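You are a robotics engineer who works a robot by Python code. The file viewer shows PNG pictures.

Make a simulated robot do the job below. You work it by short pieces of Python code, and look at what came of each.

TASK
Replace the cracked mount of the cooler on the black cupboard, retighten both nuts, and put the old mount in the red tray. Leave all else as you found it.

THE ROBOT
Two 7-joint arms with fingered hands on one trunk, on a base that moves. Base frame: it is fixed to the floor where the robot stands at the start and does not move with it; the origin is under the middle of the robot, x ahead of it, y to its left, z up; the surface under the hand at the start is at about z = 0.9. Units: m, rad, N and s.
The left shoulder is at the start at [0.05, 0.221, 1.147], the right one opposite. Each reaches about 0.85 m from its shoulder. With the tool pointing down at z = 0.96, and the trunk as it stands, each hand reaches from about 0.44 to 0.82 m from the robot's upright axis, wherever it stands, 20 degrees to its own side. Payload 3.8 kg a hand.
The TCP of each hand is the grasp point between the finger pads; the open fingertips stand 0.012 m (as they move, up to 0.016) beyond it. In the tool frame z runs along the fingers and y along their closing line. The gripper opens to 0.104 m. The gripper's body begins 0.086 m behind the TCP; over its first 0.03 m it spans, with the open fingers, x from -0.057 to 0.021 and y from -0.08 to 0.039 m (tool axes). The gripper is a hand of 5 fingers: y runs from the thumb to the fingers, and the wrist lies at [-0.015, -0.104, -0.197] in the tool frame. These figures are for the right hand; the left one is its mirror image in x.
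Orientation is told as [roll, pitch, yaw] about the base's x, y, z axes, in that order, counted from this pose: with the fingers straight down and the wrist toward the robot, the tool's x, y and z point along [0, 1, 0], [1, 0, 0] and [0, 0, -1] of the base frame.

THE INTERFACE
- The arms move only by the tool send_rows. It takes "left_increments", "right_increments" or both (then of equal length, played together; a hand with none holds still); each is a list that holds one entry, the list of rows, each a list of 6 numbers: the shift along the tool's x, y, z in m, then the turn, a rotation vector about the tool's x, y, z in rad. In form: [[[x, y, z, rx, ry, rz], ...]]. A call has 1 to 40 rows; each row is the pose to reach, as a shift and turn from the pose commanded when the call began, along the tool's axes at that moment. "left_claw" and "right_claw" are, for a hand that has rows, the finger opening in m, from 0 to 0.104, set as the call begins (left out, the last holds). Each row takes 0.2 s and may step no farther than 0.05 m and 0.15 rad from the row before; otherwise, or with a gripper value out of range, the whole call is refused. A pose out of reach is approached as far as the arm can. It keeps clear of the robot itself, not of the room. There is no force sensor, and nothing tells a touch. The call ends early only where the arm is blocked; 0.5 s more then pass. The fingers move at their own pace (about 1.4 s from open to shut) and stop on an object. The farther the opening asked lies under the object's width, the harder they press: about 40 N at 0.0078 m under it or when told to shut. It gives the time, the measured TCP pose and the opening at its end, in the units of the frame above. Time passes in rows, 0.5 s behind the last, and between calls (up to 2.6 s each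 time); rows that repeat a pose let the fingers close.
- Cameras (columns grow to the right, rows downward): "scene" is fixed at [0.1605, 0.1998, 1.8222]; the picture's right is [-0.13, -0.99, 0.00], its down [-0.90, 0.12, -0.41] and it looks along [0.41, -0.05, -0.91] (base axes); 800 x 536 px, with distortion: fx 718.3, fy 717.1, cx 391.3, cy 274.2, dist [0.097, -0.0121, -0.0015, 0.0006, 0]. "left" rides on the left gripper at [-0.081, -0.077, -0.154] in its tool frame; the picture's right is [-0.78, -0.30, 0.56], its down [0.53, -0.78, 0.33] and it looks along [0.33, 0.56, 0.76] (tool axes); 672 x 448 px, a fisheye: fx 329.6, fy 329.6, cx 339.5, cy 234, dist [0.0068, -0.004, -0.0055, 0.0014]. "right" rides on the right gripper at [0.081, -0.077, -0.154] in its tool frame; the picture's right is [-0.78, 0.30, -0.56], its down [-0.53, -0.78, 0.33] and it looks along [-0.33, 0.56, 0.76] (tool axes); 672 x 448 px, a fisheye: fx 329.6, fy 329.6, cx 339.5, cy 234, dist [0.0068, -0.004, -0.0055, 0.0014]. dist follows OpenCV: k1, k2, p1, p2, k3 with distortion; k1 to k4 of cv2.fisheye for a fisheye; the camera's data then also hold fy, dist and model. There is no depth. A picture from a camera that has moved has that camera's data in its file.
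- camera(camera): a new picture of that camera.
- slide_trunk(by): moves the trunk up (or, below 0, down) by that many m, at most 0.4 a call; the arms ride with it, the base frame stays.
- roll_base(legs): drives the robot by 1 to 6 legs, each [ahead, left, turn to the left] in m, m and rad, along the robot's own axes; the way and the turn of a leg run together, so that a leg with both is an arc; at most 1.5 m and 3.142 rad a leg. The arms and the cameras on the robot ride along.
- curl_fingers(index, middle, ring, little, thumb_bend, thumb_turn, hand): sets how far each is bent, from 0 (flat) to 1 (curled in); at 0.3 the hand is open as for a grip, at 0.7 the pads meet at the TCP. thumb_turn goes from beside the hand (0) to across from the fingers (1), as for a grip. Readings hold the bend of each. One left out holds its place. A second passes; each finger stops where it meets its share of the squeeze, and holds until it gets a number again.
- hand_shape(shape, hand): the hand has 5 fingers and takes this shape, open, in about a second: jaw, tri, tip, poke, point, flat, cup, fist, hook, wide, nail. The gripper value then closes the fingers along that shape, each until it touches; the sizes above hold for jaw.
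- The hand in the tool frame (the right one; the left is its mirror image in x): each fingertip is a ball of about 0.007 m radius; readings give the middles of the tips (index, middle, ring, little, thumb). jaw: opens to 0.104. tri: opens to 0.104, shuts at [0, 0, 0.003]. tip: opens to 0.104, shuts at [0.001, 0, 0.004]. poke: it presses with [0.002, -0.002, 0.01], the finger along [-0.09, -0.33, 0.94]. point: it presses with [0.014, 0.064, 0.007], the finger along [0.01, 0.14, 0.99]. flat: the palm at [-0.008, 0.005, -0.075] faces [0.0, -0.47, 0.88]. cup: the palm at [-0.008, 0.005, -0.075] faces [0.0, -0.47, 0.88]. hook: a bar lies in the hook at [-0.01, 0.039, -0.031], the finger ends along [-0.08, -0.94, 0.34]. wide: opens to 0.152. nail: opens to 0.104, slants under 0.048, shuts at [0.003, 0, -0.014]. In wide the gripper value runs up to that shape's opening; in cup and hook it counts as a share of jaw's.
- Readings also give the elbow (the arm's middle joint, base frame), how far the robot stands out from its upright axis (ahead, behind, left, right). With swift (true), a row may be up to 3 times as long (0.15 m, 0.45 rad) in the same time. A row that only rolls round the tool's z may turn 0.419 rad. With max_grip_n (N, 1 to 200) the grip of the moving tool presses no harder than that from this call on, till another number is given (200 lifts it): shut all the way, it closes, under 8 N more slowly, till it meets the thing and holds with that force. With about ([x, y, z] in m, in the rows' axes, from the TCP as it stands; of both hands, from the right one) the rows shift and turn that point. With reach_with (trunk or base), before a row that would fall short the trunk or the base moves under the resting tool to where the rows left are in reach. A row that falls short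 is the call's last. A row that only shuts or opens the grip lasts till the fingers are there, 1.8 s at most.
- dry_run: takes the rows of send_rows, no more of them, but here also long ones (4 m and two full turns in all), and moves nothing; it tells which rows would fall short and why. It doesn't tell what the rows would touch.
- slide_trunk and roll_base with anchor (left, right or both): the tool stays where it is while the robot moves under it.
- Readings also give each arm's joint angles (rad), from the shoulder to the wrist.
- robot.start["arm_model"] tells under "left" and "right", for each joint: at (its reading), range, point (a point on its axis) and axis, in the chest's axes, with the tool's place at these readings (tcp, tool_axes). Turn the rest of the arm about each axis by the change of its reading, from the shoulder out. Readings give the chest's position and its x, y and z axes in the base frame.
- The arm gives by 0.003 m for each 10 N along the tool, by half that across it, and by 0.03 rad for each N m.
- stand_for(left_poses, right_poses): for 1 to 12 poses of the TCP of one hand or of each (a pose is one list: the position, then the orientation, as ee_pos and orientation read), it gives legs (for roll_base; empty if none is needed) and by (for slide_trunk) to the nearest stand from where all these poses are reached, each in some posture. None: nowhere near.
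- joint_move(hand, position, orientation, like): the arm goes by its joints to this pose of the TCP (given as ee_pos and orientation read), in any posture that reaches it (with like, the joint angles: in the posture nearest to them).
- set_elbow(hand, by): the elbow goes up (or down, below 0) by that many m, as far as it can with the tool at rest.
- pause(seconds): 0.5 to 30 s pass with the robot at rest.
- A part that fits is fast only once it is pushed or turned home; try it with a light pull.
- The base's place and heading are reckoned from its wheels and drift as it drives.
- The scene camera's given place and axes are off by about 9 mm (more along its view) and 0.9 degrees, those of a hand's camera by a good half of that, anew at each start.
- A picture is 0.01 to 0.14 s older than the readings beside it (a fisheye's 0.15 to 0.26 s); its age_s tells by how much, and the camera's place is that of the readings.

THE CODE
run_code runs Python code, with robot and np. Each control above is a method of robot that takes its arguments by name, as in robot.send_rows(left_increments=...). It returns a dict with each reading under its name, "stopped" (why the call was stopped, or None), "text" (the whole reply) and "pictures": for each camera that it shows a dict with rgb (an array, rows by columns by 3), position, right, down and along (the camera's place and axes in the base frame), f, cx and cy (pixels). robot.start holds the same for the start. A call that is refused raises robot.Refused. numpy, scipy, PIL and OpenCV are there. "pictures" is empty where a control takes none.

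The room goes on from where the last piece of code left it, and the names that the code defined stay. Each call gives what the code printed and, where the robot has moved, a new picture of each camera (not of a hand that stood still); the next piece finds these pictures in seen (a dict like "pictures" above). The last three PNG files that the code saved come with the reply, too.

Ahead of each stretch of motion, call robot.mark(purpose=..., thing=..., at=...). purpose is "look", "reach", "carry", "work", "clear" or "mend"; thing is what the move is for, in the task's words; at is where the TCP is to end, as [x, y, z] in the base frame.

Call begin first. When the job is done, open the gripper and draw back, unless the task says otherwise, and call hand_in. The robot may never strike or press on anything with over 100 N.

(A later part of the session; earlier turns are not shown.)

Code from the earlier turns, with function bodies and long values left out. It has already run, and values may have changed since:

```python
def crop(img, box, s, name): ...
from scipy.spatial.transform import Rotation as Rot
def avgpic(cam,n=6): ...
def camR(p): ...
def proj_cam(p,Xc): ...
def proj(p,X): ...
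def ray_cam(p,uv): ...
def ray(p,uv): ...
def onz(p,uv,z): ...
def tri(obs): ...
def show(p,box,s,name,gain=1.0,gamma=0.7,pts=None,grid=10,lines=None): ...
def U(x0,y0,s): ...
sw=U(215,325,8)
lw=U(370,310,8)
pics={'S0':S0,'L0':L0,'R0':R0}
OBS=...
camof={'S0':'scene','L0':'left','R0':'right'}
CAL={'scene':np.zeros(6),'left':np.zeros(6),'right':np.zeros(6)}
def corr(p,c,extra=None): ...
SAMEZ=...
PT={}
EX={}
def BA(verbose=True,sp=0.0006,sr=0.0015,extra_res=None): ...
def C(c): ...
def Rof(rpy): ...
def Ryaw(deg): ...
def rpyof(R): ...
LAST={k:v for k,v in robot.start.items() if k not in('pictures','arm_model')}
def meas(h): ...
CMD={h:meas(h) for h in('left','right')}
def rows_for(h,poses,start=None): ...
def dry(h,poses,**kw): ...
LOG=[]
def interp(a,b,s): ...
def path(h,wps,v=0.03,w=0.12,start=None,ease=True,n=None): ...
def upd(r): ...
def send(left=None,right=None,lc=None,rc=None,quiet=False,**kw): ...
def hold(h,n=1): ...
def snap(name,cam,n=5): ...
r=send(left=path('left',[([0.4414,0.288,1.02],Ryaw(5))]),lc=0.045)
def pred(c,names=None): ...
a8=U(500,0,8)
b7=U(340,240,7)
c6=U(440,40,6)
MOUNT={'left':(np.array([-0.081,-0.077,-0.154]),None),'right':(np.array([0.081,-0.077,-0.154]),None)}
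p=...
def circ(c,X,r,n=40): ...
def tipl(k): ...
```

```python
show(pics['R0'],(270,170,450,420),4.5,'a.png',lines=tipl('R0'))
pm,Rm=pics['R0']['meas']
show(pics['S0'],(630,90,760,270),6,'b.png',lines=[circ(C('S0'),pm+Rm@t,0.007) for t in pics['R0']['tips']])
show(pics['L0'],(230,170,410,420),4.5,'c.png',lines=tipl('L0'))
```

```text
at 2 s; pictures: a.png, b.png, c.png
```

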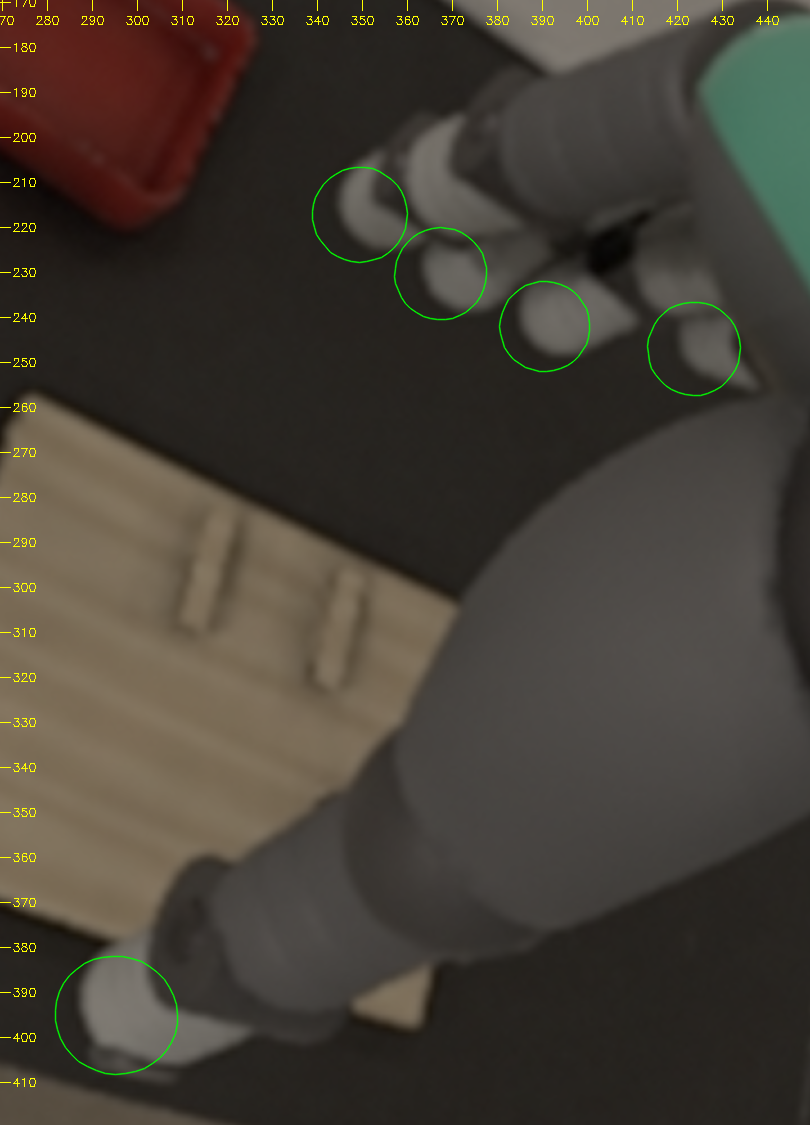

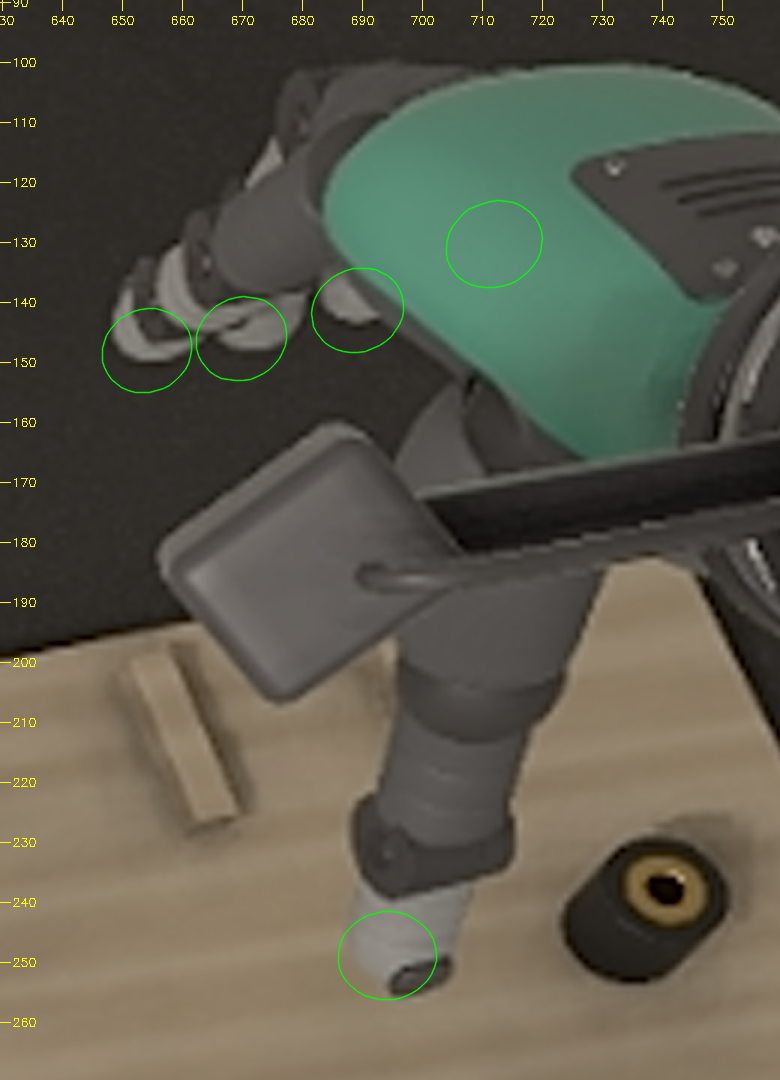

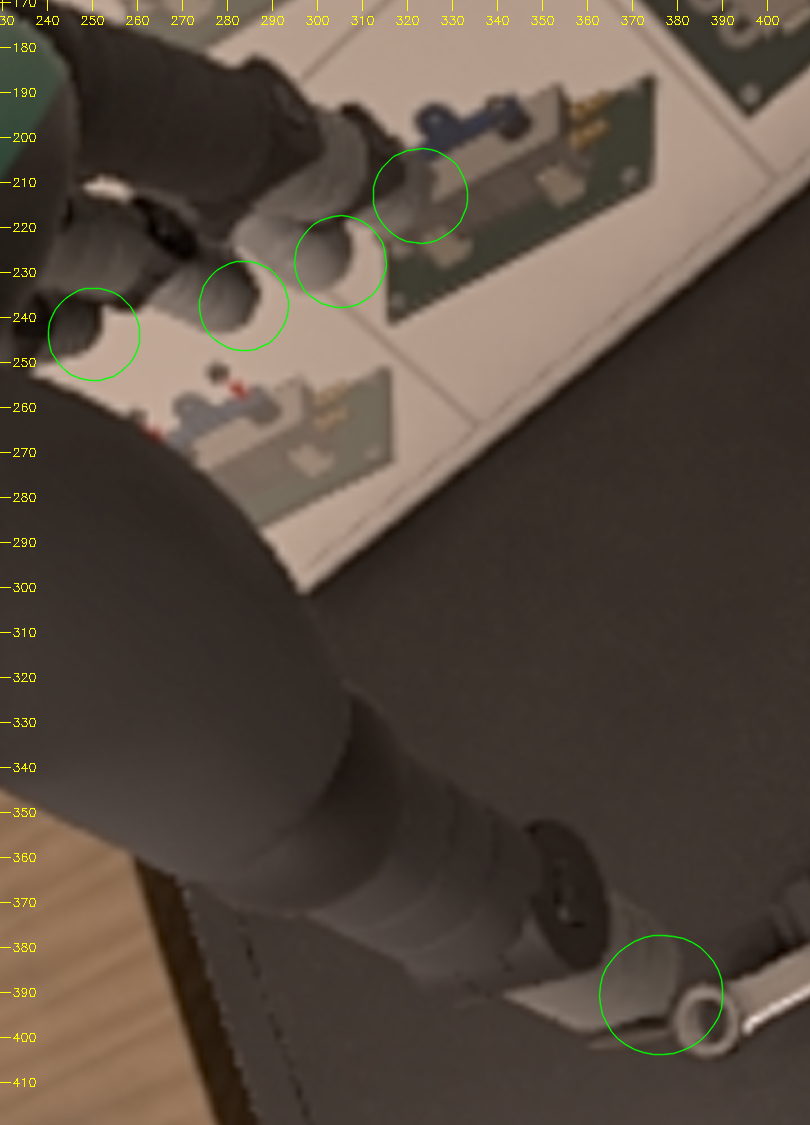

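```python
r45=U(270,170,4.5);l45=U(230,170,4.5)
TIPOBS=[('R0',1,r45(456,277)),('R0',2,r45(557,318)),('R0',3,r45(715,343)),('L0',1,l45(317,257)),('L0',2,l45(222,297)),('L0',3,l45(67,326))]
for k,i,uv in TIPOBS: print(k,i,pics[k]['tips'][i])
nomtips={1:np.array([-0.011,0.059,0.004]),2:np.array([-0.028,0.06,0.]),3:np.array([-0.043,0.057,-0.019])}
RM={'left':np.array([[-0.7765,-0.296,0.5563],[0.534,-0.777,0.333],[0.3338,0.5558,0.7613]]).T}
RM['right']=np.array([[-0.7765,0.296,-0.5563],[-0.534,-0.777,0.333],[-0.3338,0.5558,0.7613]]).T
for h in RM:
    u,_,vt=np.linalg.svd(RM[h]);RM[h]=u@vt
def toolcam(h,cal=None):
    p={k:v for k,v in pics['L0' if h=='left' else 'R0'].items() if k not in('rgb','f32')}
    p['position']=MOUNT[h][0];p['right'],p['down'],p['along']=RM[h].T
    return corr(p,CAL[h] if cal is None else cal)
def tipres(X,cal):
    A=[];b=[]
    for k,i,uv in TIPOBS:
        h=camof[k];m=np.array([-1,1,1]) if h=='left' else np.ones(3)
        c=toolcam(h,cal[h]);t=nomtips[i]*m
        u0=proj(c,t)[0];J=np.array([(proj(c,t+m*e*1e-3)[0]-u0)/1e-3 for e in np.eye(3)]).T
        A.append(J/0.8);b.append((np.array(uv)-u0)/0.8)
    A.append(np.diag([1/0.0005,1/0.002,1/0.003]));b.append(np.array([0,0,-1.]))
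    A=np.vstack(A);b=np.concatenate(b);d=np.linalg.lstsq(A,b,rcond=None)[0]
    tipres.d=d
    return A@d-b
def fuse(k):
    p=pics[k];h=camof[k]
    if 'rawpos' not in p: p['rawpos']=p['position'].copy();p['rawR']=camR(p)
    pm,Rm=p['meas']
    pos=0.5*(p['rawpos']+pm+Rm@MOUNT[h][0]);R=p['rawR']@Rot.from_rotvec(0.5*Rot.from_matrix(p['rawR'].T@Rm@RM[h]).as_rotvec()).as_matrix()
    p['position']=pos;p['right'],p['down'],p['along']=R.T
for k in('L0','L1','R0'):fuse(k)
s=BA(verbose=False,extra_res=tipres);print(tipres.d,CAL,{k:np.round(PT[k],4) for k in('jaw1','jaw2','bar1BR','bar2BR','ring','sheet')})
def wline(c,pairs,z):
    return [np.round((onz(c,a,z)+onz(c,b,z))/2,4) for a,b in pairs]
print(wline(C('S0'),[(sw(300,378),sw(300,455)),(sw(600,311),sw(600,394)),(sw(800,268),sw(800,354))],PT['jaw1'][2]))
r=send(left=path('left',[([0.4425,0.294,0.945],Ryaw(5))]),lc=0.036)
p=snap('L2','left');fuse('L2')
show(p,(280,200,500,380),5.5,'a.png',pts=pred('L2'))
show(p,(420,0,672,200),5,'b.png',pts=pred('L2'))
```

```text
R0 1 [-0.0104  0.0586  0.004 ]
R0 2 [-0.0286  0.0588 -0.0001]
R0 3 [-0.0429  0.0563 -0.0193]
L0 1 [0.0111 0.0586 0.0038]
L0 2 [0.028 0.06  0.   ]
L0 3 [ 0.0433  0.0572 -0.0187]
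[-1.35223560e-05 -3.03883723e-04 -3.28759677e-03] {'scene': array([-0.00285716,  0.0033671 , -0.00300481, -0.00658424, -0.00868217,
       -0.00197821]), 'left': array([ 0.00174534,  0.00194385,  0.00078444,  0.00471573, -0.00269464,
        0.00444629]), 'right': array([ 0.00443766, -0.00161919,  0.00318584,  0.00264689, -0.0014911 ,
        0.00126226])} {'jaw1': array([0.4626, 0.2163, 0.9078]), 'jaw2': array([0.4496, 0.211 , 0.9079]), 'bar1BR': array([0.4669, 0.3334, 0.9031]), 'bar2BR': array([0.4732, 0.2619, 0.9031]), 'ring': array([0.4377, 0.3778, 0.9111]), 'sheet': array([0.693 , 0.1041, 0.8912])}
[array([0.4384, 0.358 , 0.9078]), array([0.4428, 0.3088, 0.9078]), array([0.4457, 0.2757, 0.9078])]
t=3.2 left cmd [0.4425 0.294  0.945 ] [0. 0. 5.] err mm [0.9 1.2 1. ] deg [-0.01  0.06  0.04] grip 0.0363
at 3 s; pictures: scene, left, a.png, b.png
```

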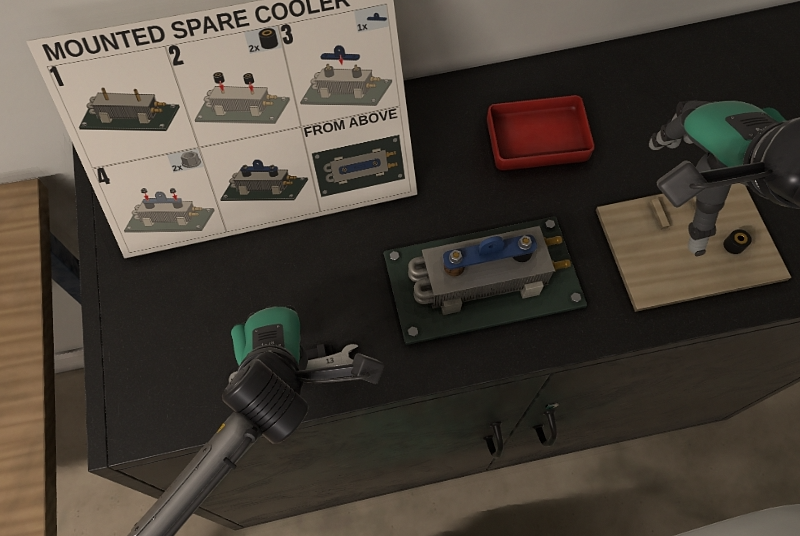

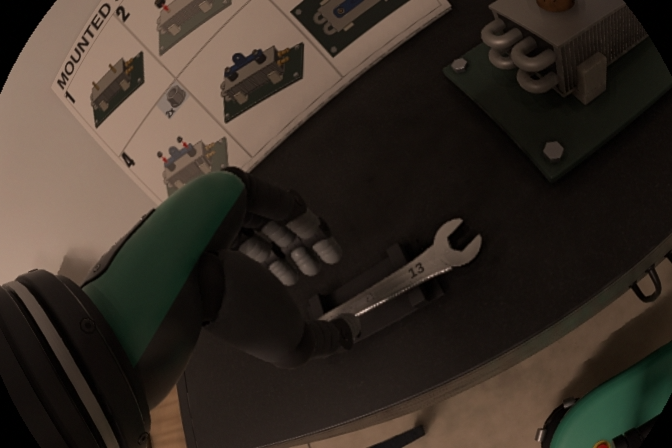

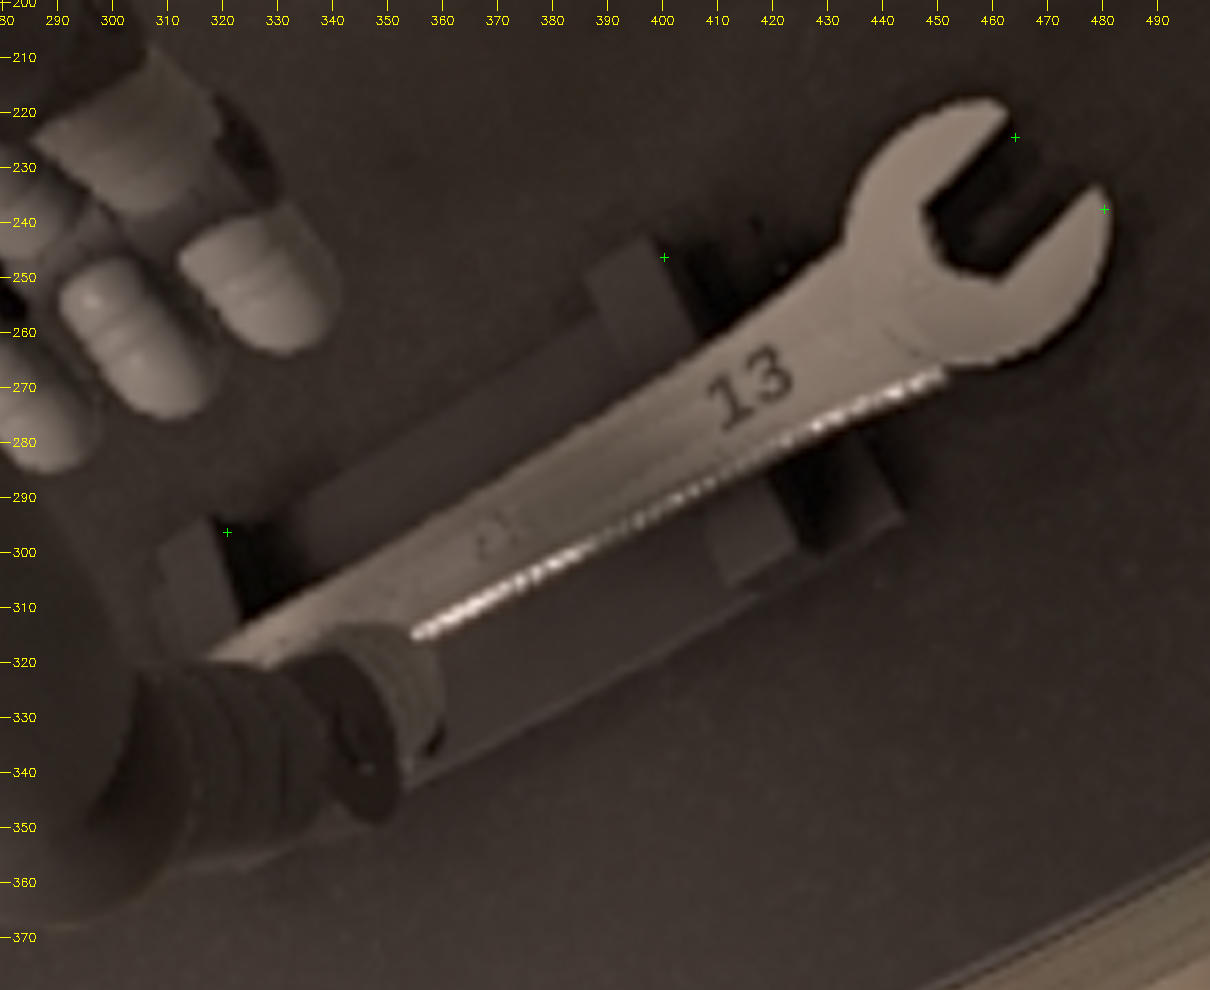

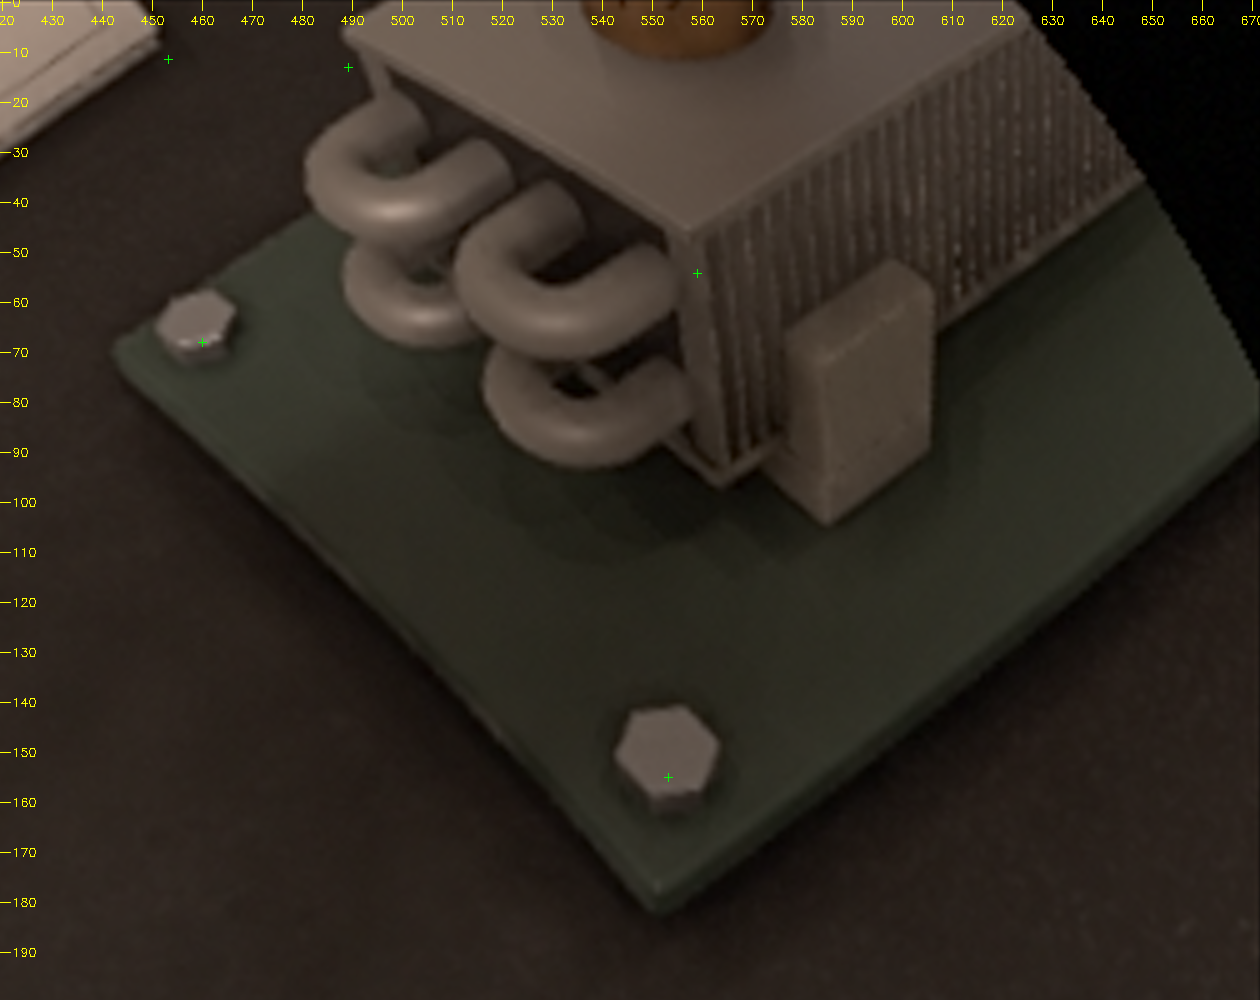

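```python
a55=U(280,200,5.5);b5=U(420,0,5)
OBS['jaw1']['L2']=a55(1007,114);OBS['jaw2']['L2']=a55(1099,185);OBS['bar2BR']['L2']=a55(648,234);OBS['bar1BR']['L2']=a55(210,513)
OBS['bBL']['L2']=b5(196,317);OBS['bFL']['L2']=b5(667,751);OBS['cBL']['L2']=b5(342,32);OBS['cFL']['L2']=b5(690,229)
OBS['jin1']={'L1':b7(893,230),'L2':a55(922,205),'L0':lw(912,200)}
OBS['jin2']={'L1':b7(962,297),'L2':a55(1003,282),'L0':lw(968,251)}
SAMEZ[4]=['jaw1','jaw2','jin1','jin2']
for k in('L0','L1','L2'):
    p=pics[k];pm,Rm=p['meas'];pc,Rc=p['cmd']
    print(k,'cam-ee',np.round((p['rawpos']-pm-Rm@MOUNT['left'][0])*1000,1),'cam-cmd',np.round((p['rawpos']-pc-Rc@MOUNT['left'][0])*1000,1),np.round(Rot.from_matrix(p['rawR']@(Rc@RM['left']).T).as_rotvec(),4))
s=BA(extra_res=tipres,sp=0.0007);print(tipres.d,EX)
print(wline(C('S0'),[(sw(300,378),sw(300,455)),(sw(600,311),sw(600,394)),(sw(800,268),sw(800,354))],PT['jaw1'][2]))
print(wline(C('L2'),[(a55(420,527),a55(470,618)),(a55(650,382),a55(715,492))],PT['jaw1'][2]))
```

```text
L0 cam-ee [0.9 0.3 0.4] cam-cmd [1.2 0.5 0.6] [ 0.0025  0.001  -0.0005]
L1 cam-ee [ 0.8 -0.4  1.4] cam-cmd [ 0.9 -0.2  2. ] [ 0.0006  0.001  -0.0007]
L2 cam-ee [ 0.4 -2.1 -0.1] cam-cmd [ 1.5 -0.9  1. ] [-0.0013  0.0038 -0.0001]
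scene [-0.0021  0.0034  0.0038 -0.0062 -0.0076 -0.002 ] sd [0.0034 0.0034 0.0034 0.0037 0.0035 0.0027]
left [ 0.0023  0.0019 -0.0015  0.0059 -0.0025  0.0032] sd [0.0014 0.0015 0.0025 0.0031 0.0031 0.0027]
right [ 0.0038 -0.0018  0.0008  0.0031 -0.0013  0.0012] sd [0.0016 0.0015 0.0024 0.0038 0.0038 0.0026]
studL [0.5376 0.0779 0.9989] sd [2.2 0.8 3. ] {'S0': [-0.0, 0.0], 'L0': [-0.0, 0.1], 'R0': [0.0, -0.0], 'L1': [0.1, -0.1]}
studR [ 0.546  -0.0125  0.9989] sd [2.3 0.9 3. ] {'S0': [0.1, 0.3], 'L0': [0.1, 0.1], 'R0': [0.1, -0.2], 'L1': [-0.1, 0.0]}
cBL [0.5677 0.1162 0.9614] sd [2.4 0.8 3.1] {'S0': [-0.4, 0.1], 'L0': [0.4, 0.0], 'R0': [-0.0, 0.2], 'L1': [0.2, -0.5], 'L2': [-0.3, 0.2]}
cBR [ 0.5833 -0.045   0.9614] sd [2.5 1.  3.1] {'S0': [-0.0, -0.1], 'R0': [-0.0, 0.1]}
cFR [ 0.5155 -0.0514  0.9613] sd [2.2 1.  3.1] {'S0': [-0.0, -0.2], 'L0': [0.5, -0.3], 'R0': [-0.4, -0.1]}
cFL [0.5014 0.1092 0.9615] sd [2.1 0.9 3.1] {'S0': [0.4, -0.2], 'L0': [-0.7, -0.1], 'L2': [0.2, 0.3]}
bBR [ 0.609  -0.0749  0.9113] sd [2.7 1.2 3.4] {'S0': [0.1, -0.0], 'L0': [-0.1, 0.2], 'R0': [0.1, -0.0]}
bFR [ 0.4944 -0.0849  0.9113] sd [2.3 1.2 3.4] {'S0': [-0.2, 0.2], 'L0': [-0.0, 0.0], 'R0': [0.3, -0.1]}
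bFL [0.4739 0.1398 0.9112] sd [2.1 1.  3.4] {'S0': [-0.1, -0.0], 'L0': [0.2, -0.1], 'R0': [-0.1, 0.0], 'L1': [-0.1, 0.3], 'L2': [-0.0, -0.2]}
bBL [0.5881 0.1502 0.9112] sd [2.6 0.9 3.4] {'L0': [-0.0, 0.0], 'R0': [-0.1, 0.1], 'L1': [0.1, -0.2], 'L2': [-0.1, 0.0]}
ring [0.4365 0.3731 0.9183] sd [2.2 2.1 4.3] {'S0': [-0.2, -0.2], 'L0': [0.2, 0.1]}
jaw1 [0.4605 0.2141 0.916 ] sd [2.2 1.2 3.6] {'S0': [0.1, 0.4], 'L0': [-0.1, 0.4], 'L1': [-0.0, -0.1], 'L2': [-0.0, -0.3]}
jaw2 [0.4478 0.2087 0.916 ] sd [2.1 1.2 3.6] {'S0': [0.2, 0.1], 'L0': [-0.3, 0.1], 'L1': [0.3, 0.1], 'L2': [-0.2, -0.1]}
boardBL [ 0.6246 -0.1442  0.9167] sd [3.1 1.7 4.5] {'S0': [0.1, -0.4], 'R0': [-0.4, 0.2]}
boardFL [ 0.4656 -0.1573  0.9167] sd [2.4 1.7 4.5] {'S0': [-0.3, -0.0], 'R0': [0.2, 0.2]}
boardFR [ 0.4853 -0.3678  0.9167] sd [2.7 3.  4.5] {'S0': [0.1, 0.0], 'R0': [-0.1, -0.1]}
sheet [0.6873 0.1035 0.9001] sd [3.1 0.9 3.7] {'S0': [-0.0, 0.2], 'L0': [-0.3, 0.2], 'R0': [0.2, -0.2], 'L1': [0.3, -0.1]}
bar2BR [0.4713 0.259  0.9111] sd [2.2 1.4 3.5] {'S0': [-0.1, -0.0], 'L0': [-0.1, -0.1], 'L1': [-0.2, -0.1], 'L2': [0.3, 0.1]}
bar1BR [0.4651 0.3291 0.9111] sd [2.2 1.8 3.4] {'S0': [0.2, -0.0], 'L0': [0.1, -0.0], 'L1': [-0.0, -0.2], 'L2': [-0.2, 0.2]}
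jin1 [0.4551 0.2269 0.9161] sd [2.1 1.2 3.6] {'L1': [-0.5, -0.2], 'L2': [0.5, 0.5], 'L0': [-0.2, -0.6]}
jin2 [0.4433 0.2225 0.916 ] sd [2.1 1.2 3.6] {'L1': [0.0, 0.6], 'L2': [-0.1, -0.3], 'L0': [0.2, -0.1]}
[ 1.52386969e-04 -4.39815313e-05 -3.17668573e-03] {'L0': array([ 0.00017391,  0.00033241, -0.00023324,  0.00058294, -0.00013177,
        0.0002252 ]), 'R0': array([2.06813804e-05, 1.05448824e-04, 3.75502050e-05, 2.37290816e-04,
       9.22362076e-05, 2.58113474e-04]), 'L1': array([ 0.00013097, -0.00048512,  0.00213062, -0.00058355, -0.00116533,
       -0.00217278]), 'L2': array([-2.86274378e-04, -1.69618421e-05, -1.24542776e-03,  1.71170202e-04,
        8.46198158e-04,  1.15744392e-03])}
[array([0.4369, 0.3534, 0.916 ]), array([0.4412, 0.305 , 0.916 ]), array([0.444 , 0.2724, 0.916 ])]
[array([0.4417, 0.2953, 0.916 ]), array([0.4441, 0.2622, 0.916 ])]
at 3 s; pictures: none, as the robot has not moved
```

```python
def fuse(k,w=(1/3,1/3,1/3)):
    p=pics[k];h=camof[k]
    if 'rawpos' not in p: p['rawpos']=p['position'].copy();p['rawR']=camR(p)
    pm,Rm=p['meas'];pc,Rc=p['cmd']
    pos=w[0]*p['rawpos']+w[1]*(pm+Rm@MOUNT[h][0])+w[2]*(pc+Rc@MOUNT[h][0])
    rv=w[1]*Rot.from_matrix(p['rawR'].T@Rm@RM[h]).as_rotvec()+w[2]*Rot.from_matrix(p['rawR'].T@Rc@RM[h]).as_rotvec()
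    R=p['rawR']@Rot.from_rotvec(rv).as_matrix()
    p['position']=pos;p['right'],p['down'],p['along']=R.T
for w in[(1,0,0),(0,1,0),(0,0,1),(1/3,1/3,1/3),(0.15,0.25,0.6)]:
    for k in('L0','L1','L2','R0'):fuse(k,w)
    s=BA(verbose=False,extra_res=tipres,sp=0.0006,sr=0.001)
    print(w,round(s.cost,1),np.round(PT['jaw1'],4),np.round(PT['studL'],4),round(np.linalg.norm(PT['studL']-PT['studR']),4),{k:np.round(v[:3]*1000,1).tolist() for k,v in EX.items()})
```

```text
(1, 0, 0) 34.3 [0.4607 0.2133 0.9164] [0.5374 0.0773 0.9999] 0.0907 {'L0': [-0.0, -0.1, -0.3], 'R0': [0.1, 0.1, 0.1], 'L1': [0.1, -0.7, 1.6], 'L2': [-0.1, 0.7, -0.9]}
(0, 1, 0) 42.1 [0.4598 0.2147 0.9164] [0.5375 0.0785 0.9985] 0.0907 {'L0': [0.3, 1.0, -0.1], 'R0': [-0.1, 0.1, -0.1], 'L1': [0.4, -0.5, 2.9], 'L2': [-0.5, -0.5, -1.4]}
(0, 0, 1) 38.8 [0.4605 0.2145 0.9144] [0.538  0.0782 0.9975] 0.0909 {'L0': [0.2, 0.6, -0.2], 'R0': [-0.1, 0.0, -0.0], 'L1': [0.0, -0.7, 2.8], 'L2': [-0.1, 0.0, -1.2]}
(0.3333333333333333, 0.3333333333333333, 0.3333333333333333) 36.9 [0.4603 0.2141 0.9157] [0.5376 0.078  0.9986] 0.0908 {'L0': [0.2, 0.5, -0.2], 'R0': [-0.0, 0.1, -0.0], 'L1': [0.2, -0.7, 2.4], 'L2': [-0.3, 0.0, -1.2]}
(0.15, 0.25, 0.6) 38.0 [0.4603 0.2144 0.9152] [0.5377 0.0781 0.9981] 0.0908 {'L0': [0.2, 0.6, -0.2], 'R0': [-0.1, 0.0, -0.0], 'L1': [0.1, -0.7, 2.7], 'L2': [-0.2, -0.0, -1.2]}
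at 3 s; pictures: none, as the robot has not moved
```

```python
for k in('L0','L1','L2','R0'):fuse(k)
s=BA(verbose=False,extra_res=tipres,sp=0.001,sr=0.0015)
r=send(left=path('left',[([0.442,0.293,0.9155],Ryaw(5))],v=0.012))
print(r['left_fingertips'])
r=send(left=hold('left',1),lc=0.0)
print(r['left_fingertips'],r['left_bend'])
p=snap('L3','left');fuse('L3')
show(p,(280,170,500,350),5.5,'a.png',pts=pred('L3'))
```

```text
t=4.3 left cmd [0.442  0.293  0.9155] [0. 0. 5.] err mm [0.3 0.8 1.5] deg [-0.01  0.06  0.04] grip 0.0366
[[-0.0053, 0.0255, 0.0038], [0.0112, 0.0243, 0.0031], [0.0271, 0.026, 0.0003], [0.0423, 0.0269, -0.0118], [-0.0004, -0.0266, 0.0027]]
t=5.6 left cmd [0.442  0.293  0.9155] [0. 0. 5.] err mm [0.3 0.8 1.4] deg [-0.01  0.06  0.04] grip 0.0121
[[-0.0061, 0.011, 0.0035], [0.0118, 0.01, 0.0041], [0.0271, 0.026, 0.0003], [0.0431, 0.01, -0.0115], [-0.0003, -0.0185, 0.0032]] [0.67, 0.68, 0.56, 0.69, 0.63, 1.0]
at 6 s; pictures: scene, left, a.png
```

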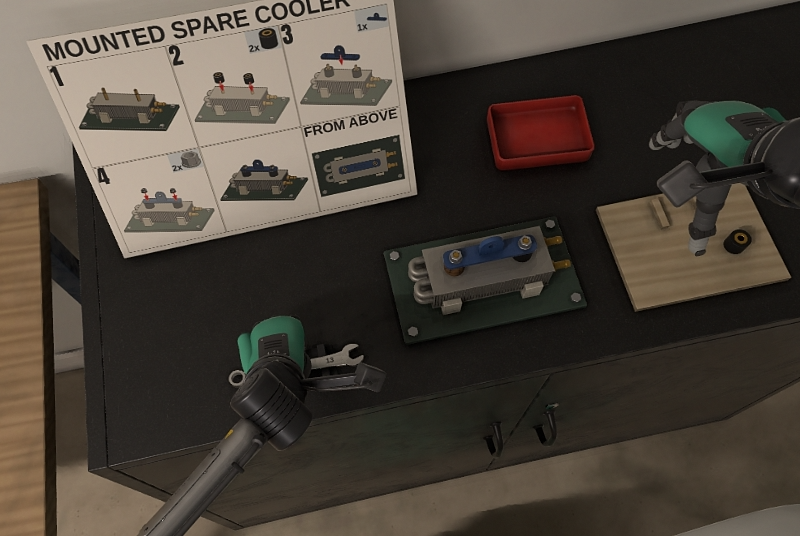

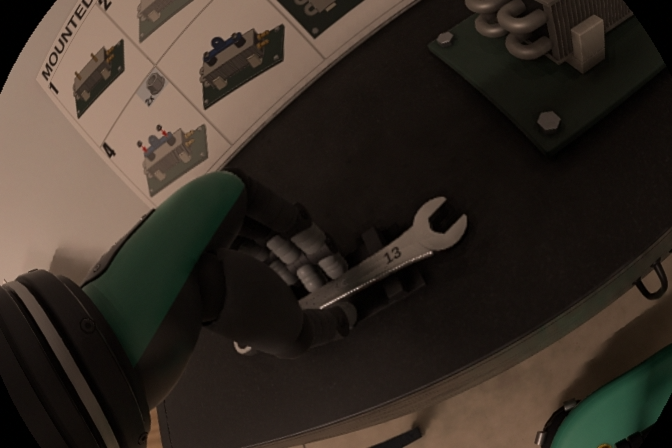

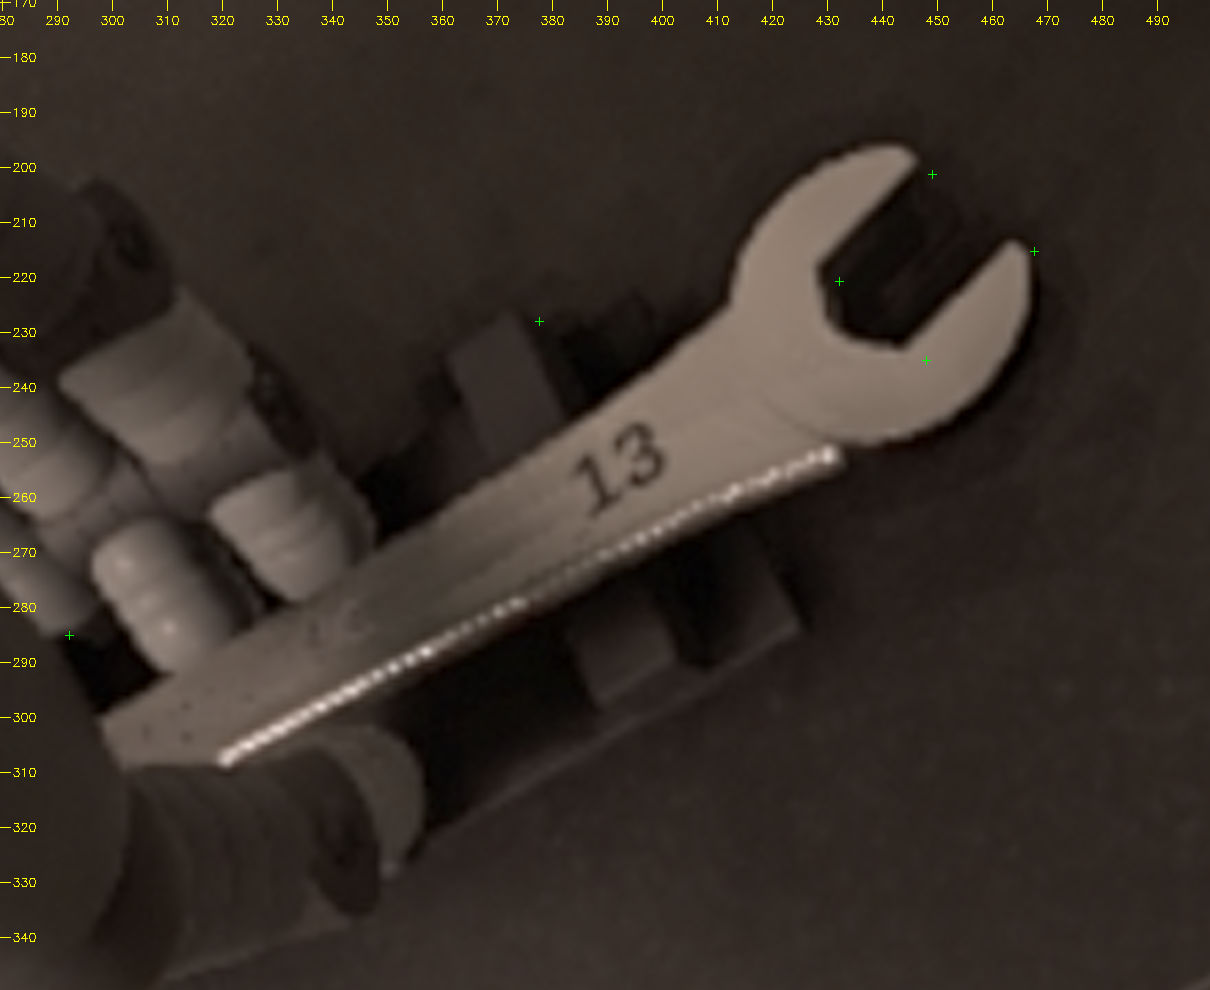

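```python
p=snap('S3','scene')
show(p,(215,325,375,405),8,'a.png',pts=[OBS[k]['S0'] for k in('ring','jaw1','jaw2','bar2BR')])
show(pics['L3'],(410,0,640,170),5,'b.png',pts=pred('L3'))
show(pics['L3'],(215,290,330,380),8,'c.png',pts=pred('L3'),lines=tipl('L3'))
```

```text
at 6 s; pictures: a.png, b.png, c.png
```

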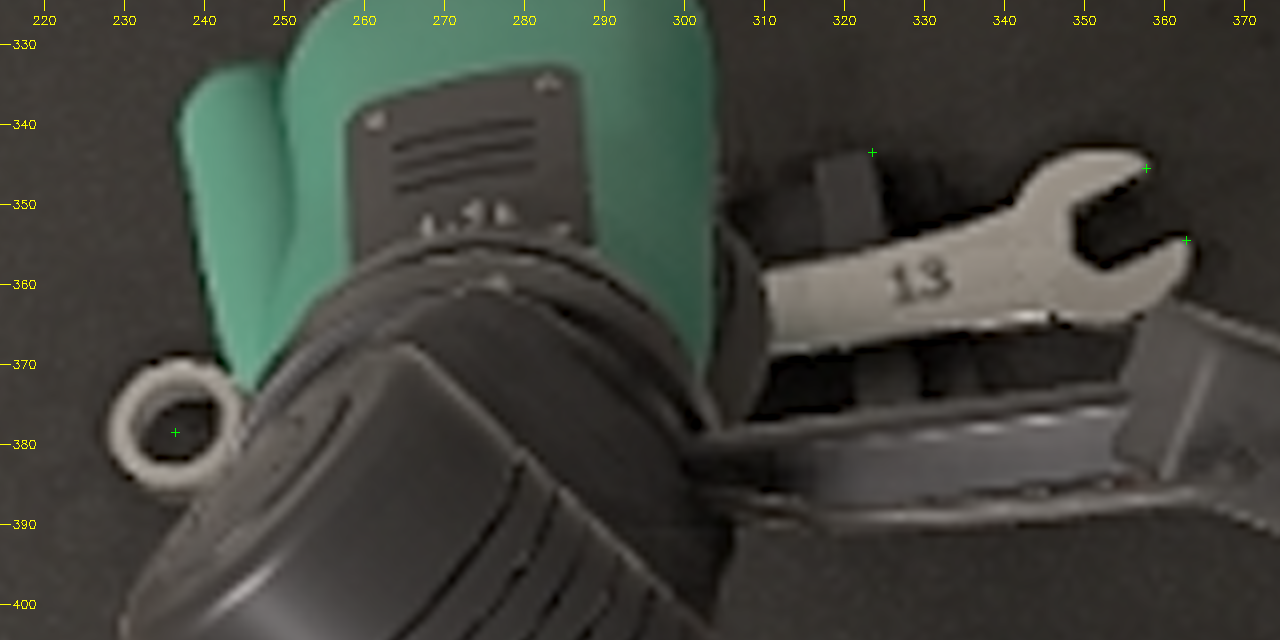

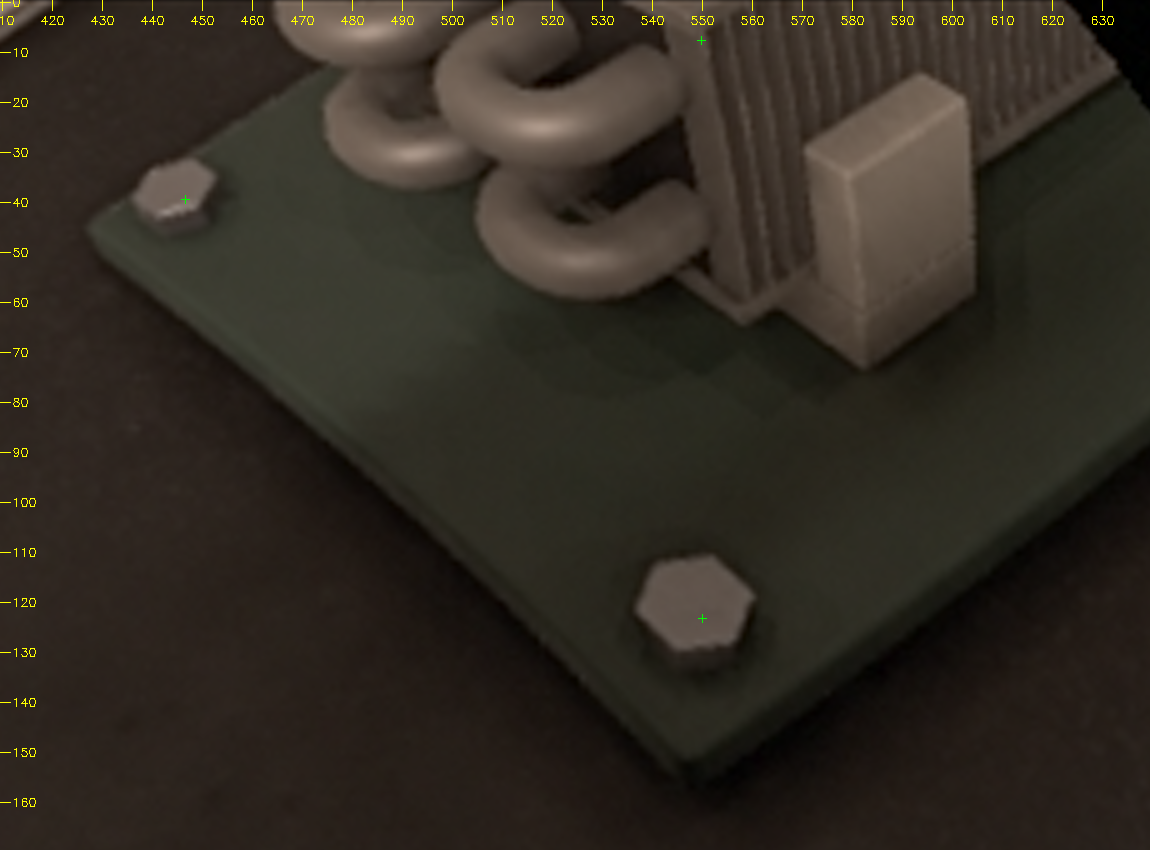

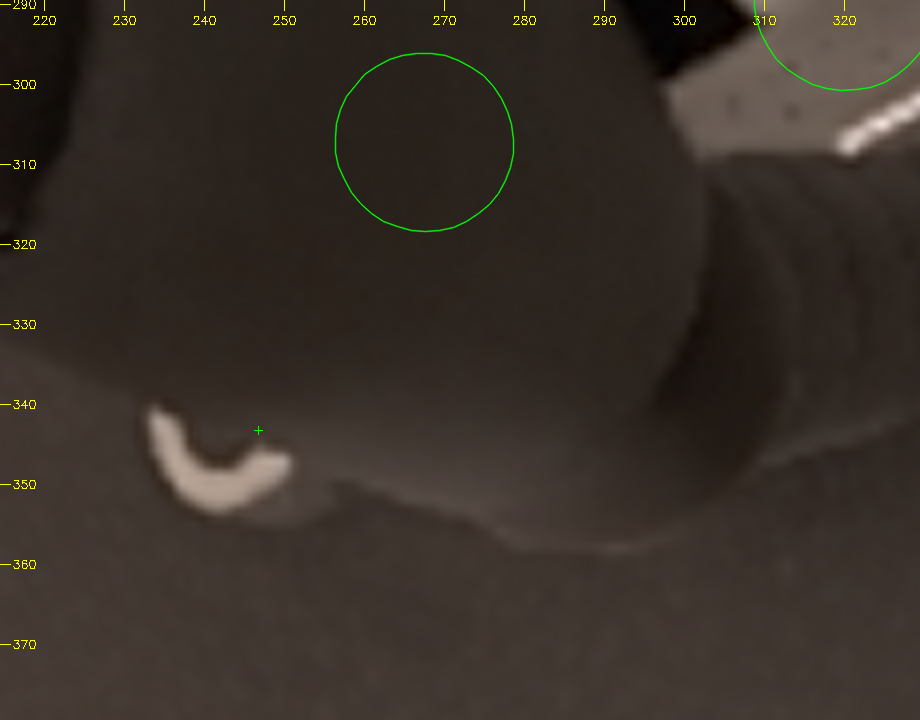

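```python
a55=U(280,170,5.5);b5=U(410,0,5)
OBS['bar2BR']['L3']=a55(515,312);OBS['bBL']['L3']=b5(176,188);OBS['bFL']['L3']=b5(695,603)
OBS['bBL']['S0']=None;del OBS['bBL']['S0']
OBS['bar2FR']={'L3':a55(678,660),'L2':U(280,200,5.5)(800,544),'L1':b7(773,541),'S0':sw(919,400)}
SAMEZ[5].append('bar2FR')
s=BA(extra_res=tipres,sp=0.001,sr=0.0015);print(tipres.d,{k:np.round(v*1000,1).tolist() for k,v in EX.items()})
WL3={'jaw1':a55(917,160),'jaw2':a55(1015,240),'jin1':a55(815,268),'jin2':a55(905,350)}
c=C('L3');pm,Rm=pics['L3']['cmd']
for k,uv in WL3.items(): print(k,np.round(onz(c,uv,PT[k][2])-PT[k],4),np.round((onz(c,uv,PT[k][2])-pm)@Rm,4))
robot.mark(purpose='carry',thing='spanner',at=[0.54,0.175,1.0])
r=send(left=path('left',[([0.442,0.293,0.96],Ryaw(5))],v=0.015))
print(r['left_fingertips'],r['left_bend'])
p=snap('L4','left');fuse('L4')
show(p,(280,170,500,350),5.5,'a.png',pts=list(WL3.values()))
```

```text
scene [-0.0018  0.0036  0.0057 -0.0062 -0.0078 -0.0026] sd [0.0034 0.0034 0.0034 0.0037 0.0035 0.0028]
left [ 0.0026  0.0016 -0.002   0.0047 -0.0032  0.0029] sd [0.0014 0.0015 0.0025 0.0031 0.0031 0.0029]
right [ 0.0037 -0.0018  0.0003  0.0028 -0.0017  0.0003] sd [0.0016 0.0015 0.0024 0.0038 0.0038 0.0028]
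studL [0.5367 0.0781 1.0005] sd [2.2 0.9 2.9] {'S0': [0.0, 0.0], 'L0': [-0.0, 0.0], 'R0': [-0.0, -0.0], 'L1': [0.0, -0.0]}
studR [ 0.5451 -0.0119  1.0005] sd [2.3 0.9 2.9] {'S0': [0.2, 0.3], 'L0': [0.2, 0.1], 'R0': [0.1, -0.2], 'L1': [-0.2, 0.0]}
cBL [0.5667 0.1163 0.9629] sd [2.4 0.9 3. ] {'S0': [-0.4, 0.1], 'L0': [0.4, -0.0], 'R0': [0.0, 0.2], 'L1': [0.2, -0.4], 'L2': [-0.3, 0.2]}
cBR [ 0.5823 -0.0443  0.963 ] sd [2.4 1.  3. ] {'S0': [-0.0, -0.1], 'R0': [-0.0, 0.1]}
cFR [ 0.5148 -0.0506  0.9629] sd [2.2 1.  3. ] {'S0': [-0.0, -0.2], 'L0': [0.5, -0.3], 'R0': [-0.4, -0.1]}
cFL [0.5006 0.1093 0.963 ] sd [2.1 1.  3. ] {'S0': [0.4, -0.2], 'L0': [-0.7, -0.1], 'L2': [0.2, 0.2]}
bBR [ 0.608 -0.074  0.913] sd [2.6 1.2 3.2] {'S0': [0.1, 0.0], 'L0': [-0.1, 0.2], 'R0': [0.1, -0.1]}
bFR [ 0.4938 -0.0841  0.913 ] sd [2.3 1.2 3.2] {'S0': [-0.2, 0.3], 'L0': [-0.0, 0.0], 'R0': [0.3, -0.1]}
bFL [0.4732 0.1397 0.913 ] sd [2.1 1.  3.2] {'S0': [-0.1, -0.1], 'L0': [0.2, -0.2], 'R0': [-0.1, 0.0], 'L1': [-0.1, 0.2], 'L2': [0.1, -0.3], 'L3': [-0.1, 0.2]}
bBL [0.587  0.1502 0.913 ] sd [2.5 1.  3.2] {'L0': [0.0, 0.0], 'R0': [-0.1, 0.1], 'L1': [0.1, -0.1], 'L2': [0.0, 0.1], 'L3': [-0.2, -0.2]}
ring [0.4356 0.372  0.9206] sd [2.2 2.1 4.1] {'S0': [-0.2, -0.2], 'L0': [0.2, 0.1]}
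jaw1 [0.4597 0.2138 0.918 ] sd [2.2 1.2 3.4] {'S0': [0.1, 0.4], 'L0': [-0.1, 0.5], 'L1': [0.0, -0.1], 'L2': [-0.0, -0.3]}
jaw2 [0.4471 0.2084 0.918 ] sd [2.1 1.2 3.4] {'S0': [0.2, 0.1], 'L0': [-0.3, 0.1], 'L1': [0.4, 0.1], 'L2': [-0.2, -0.1]}
boardBL [ 0.6235 -0.1431  0.9185] sd [3.1 1.7 4.3] {'S0': [0.1, -0.4], 'R0': [-0.4, 0.2]}
boardFL [ 0.4651 -0.1562  0.9185] sd [2.4 1.7 4.3] {'S0': [-0.3, -0.0], 'R0': [0.2, 0.2]}
boardFR [ 0.4849 -0.3658  0.9185] sd [2.7 2.9 4.3] {'S0': [0.1, 0.0], 'R0': [-0.1, -0.1]}
sheet [0.6858 0.1037 0.9019] sd [3.  1.  3.5] {'S0': [-0.1, 0.2], 'L0': [-0.3, 0.2], 'R0': [0.2, -0.2], 'L1': [0.3, -0.1]}
bar2BR [0.4703 0.2585 0.9138] sd [2.2 1.4 3.2] {'S0': [-0.2, -0.0], 'L0': [-0.1, 0.0], 'L1': [-0.2, -0.1], 'L2': [0.0, -0.0], 'L3': [0.3, 0.1]}
bar1BR [0.464  0.3281 0.9137] sd [2.2 1.8 3.2] {'S0': [0.2, -0.0], 'L0': [0.1, 0.1], 'L1': [0.1, -0.3], 'L2': [-0.4, 0.2]}
jin1 [0.4543 0.2265 0.9181] sd [2.1 1.3 3.4] {'L1': [-0.4, -0.2], 'L2': [0.5, 0.5], 'L0': [-0.2, -0.6]}
jin2 [0.4426 0.2222 0.918 ] sd [2.1 1.3 3.4] {'L1': [0.0, 0.5], 'L2': [-0.1, -0.3], 'L0': [0.2, -0.1]}
bar2FR [0.4274 0.2543 0.9138] sd [2.  1.4 3.2] {'L3': [0.1, -0.1], 'L2': [0.1, 0.1], 'L1': [-0.3, 0.2], 'S0': [-0.0, -0.1]}
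[ 1.86387177e-04 -4.00434215e-05 -3.15110082e-03] {'L0': [0.2, 0.6, -0.1, 0.4, -0.1, 0.2], 'R0': [-0.1, 0.3, -0.0, 0.3, 0.2, 0.3], 'L1': [0.1, -0.4, 3.4, -0.2, -0.6, -2.5], 'L2': [-0.2, 0.1, -0.2, 0.5, 0.4, 1.0], 'L3': [0.1, -0.6, -1.6, -0.4, -0.2, 0.3]}
jaw1 [ 0.0002 -0.0004  0.    ] [-0.0809  0.0109 -0.0025]
jaw2 [0.0003 0.0002 0.    ] [-0.0845 -0.002  -0.0025]
jin1 [0.0007 0.0003 0.    ] [-0.0671  0.0072 -0.0026]
jin2 [0.0004 0.0001 0.    ] [-0.0705 -0.0052 -0.0025]
t=7.2 left cmd [0.442 0.293 0.96 ] [0. 0. 5.] err mm [0.3 0.7 0.8] deg [-0.01  0.06  0.04] grip 0.0
[[-0.0054, -0.0003, 0.0032], [0.0112, -0.0009, 0.0025], [0.0272, 0.0106, -0.0013], [0.0417, -0.0005, -0.0132], [0.0002, 0.0014, -0.0016]] [0.71, 0.72, 0.69, 0.72, 0.7, 1.0]
at 7 s; pictures: scene, left, a.png
```

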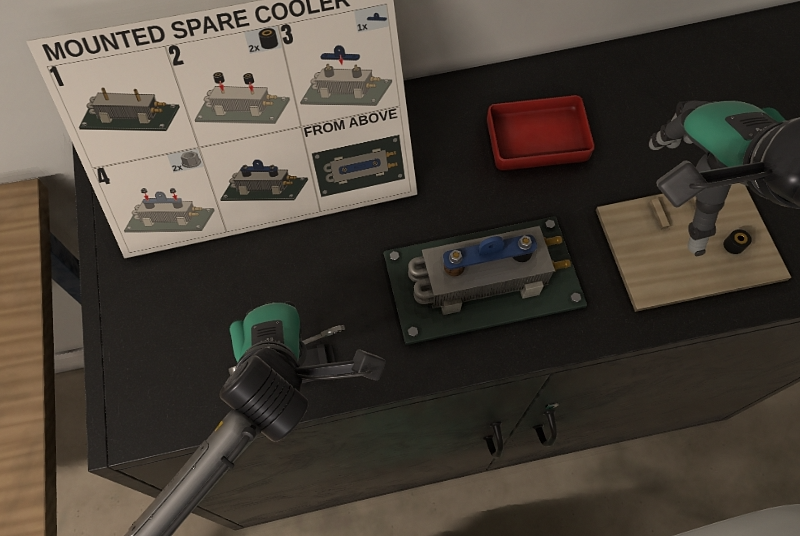

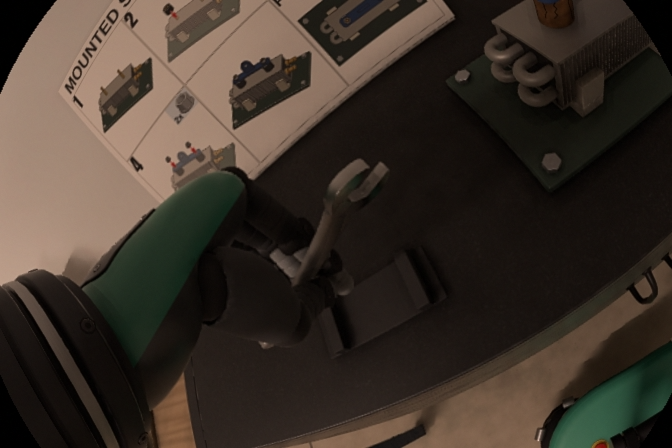

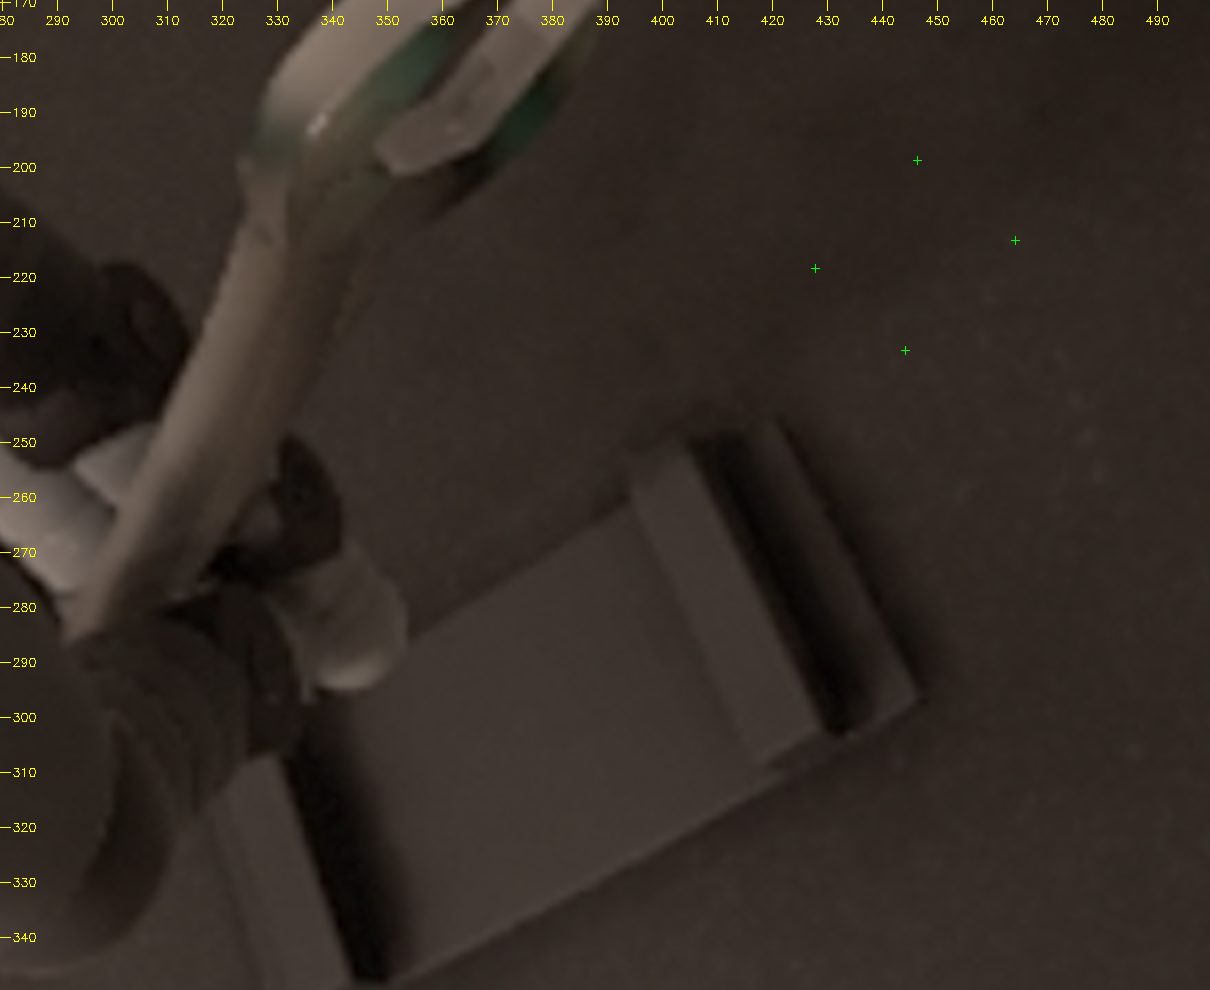

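```python
snap('S4','scene');snap('R4','right');fuse('R4')
show(pics['S4'],(205,290,395,410),6.5,'a.png')
show(pics['L4'],(220,140,420,370),5,'b.png',gamma=0.55)
show(pics['R4'],(0,100,130,280),6,'c.png')
```

```text
at 7 s; pictures: a.png, b.png, c.png
```

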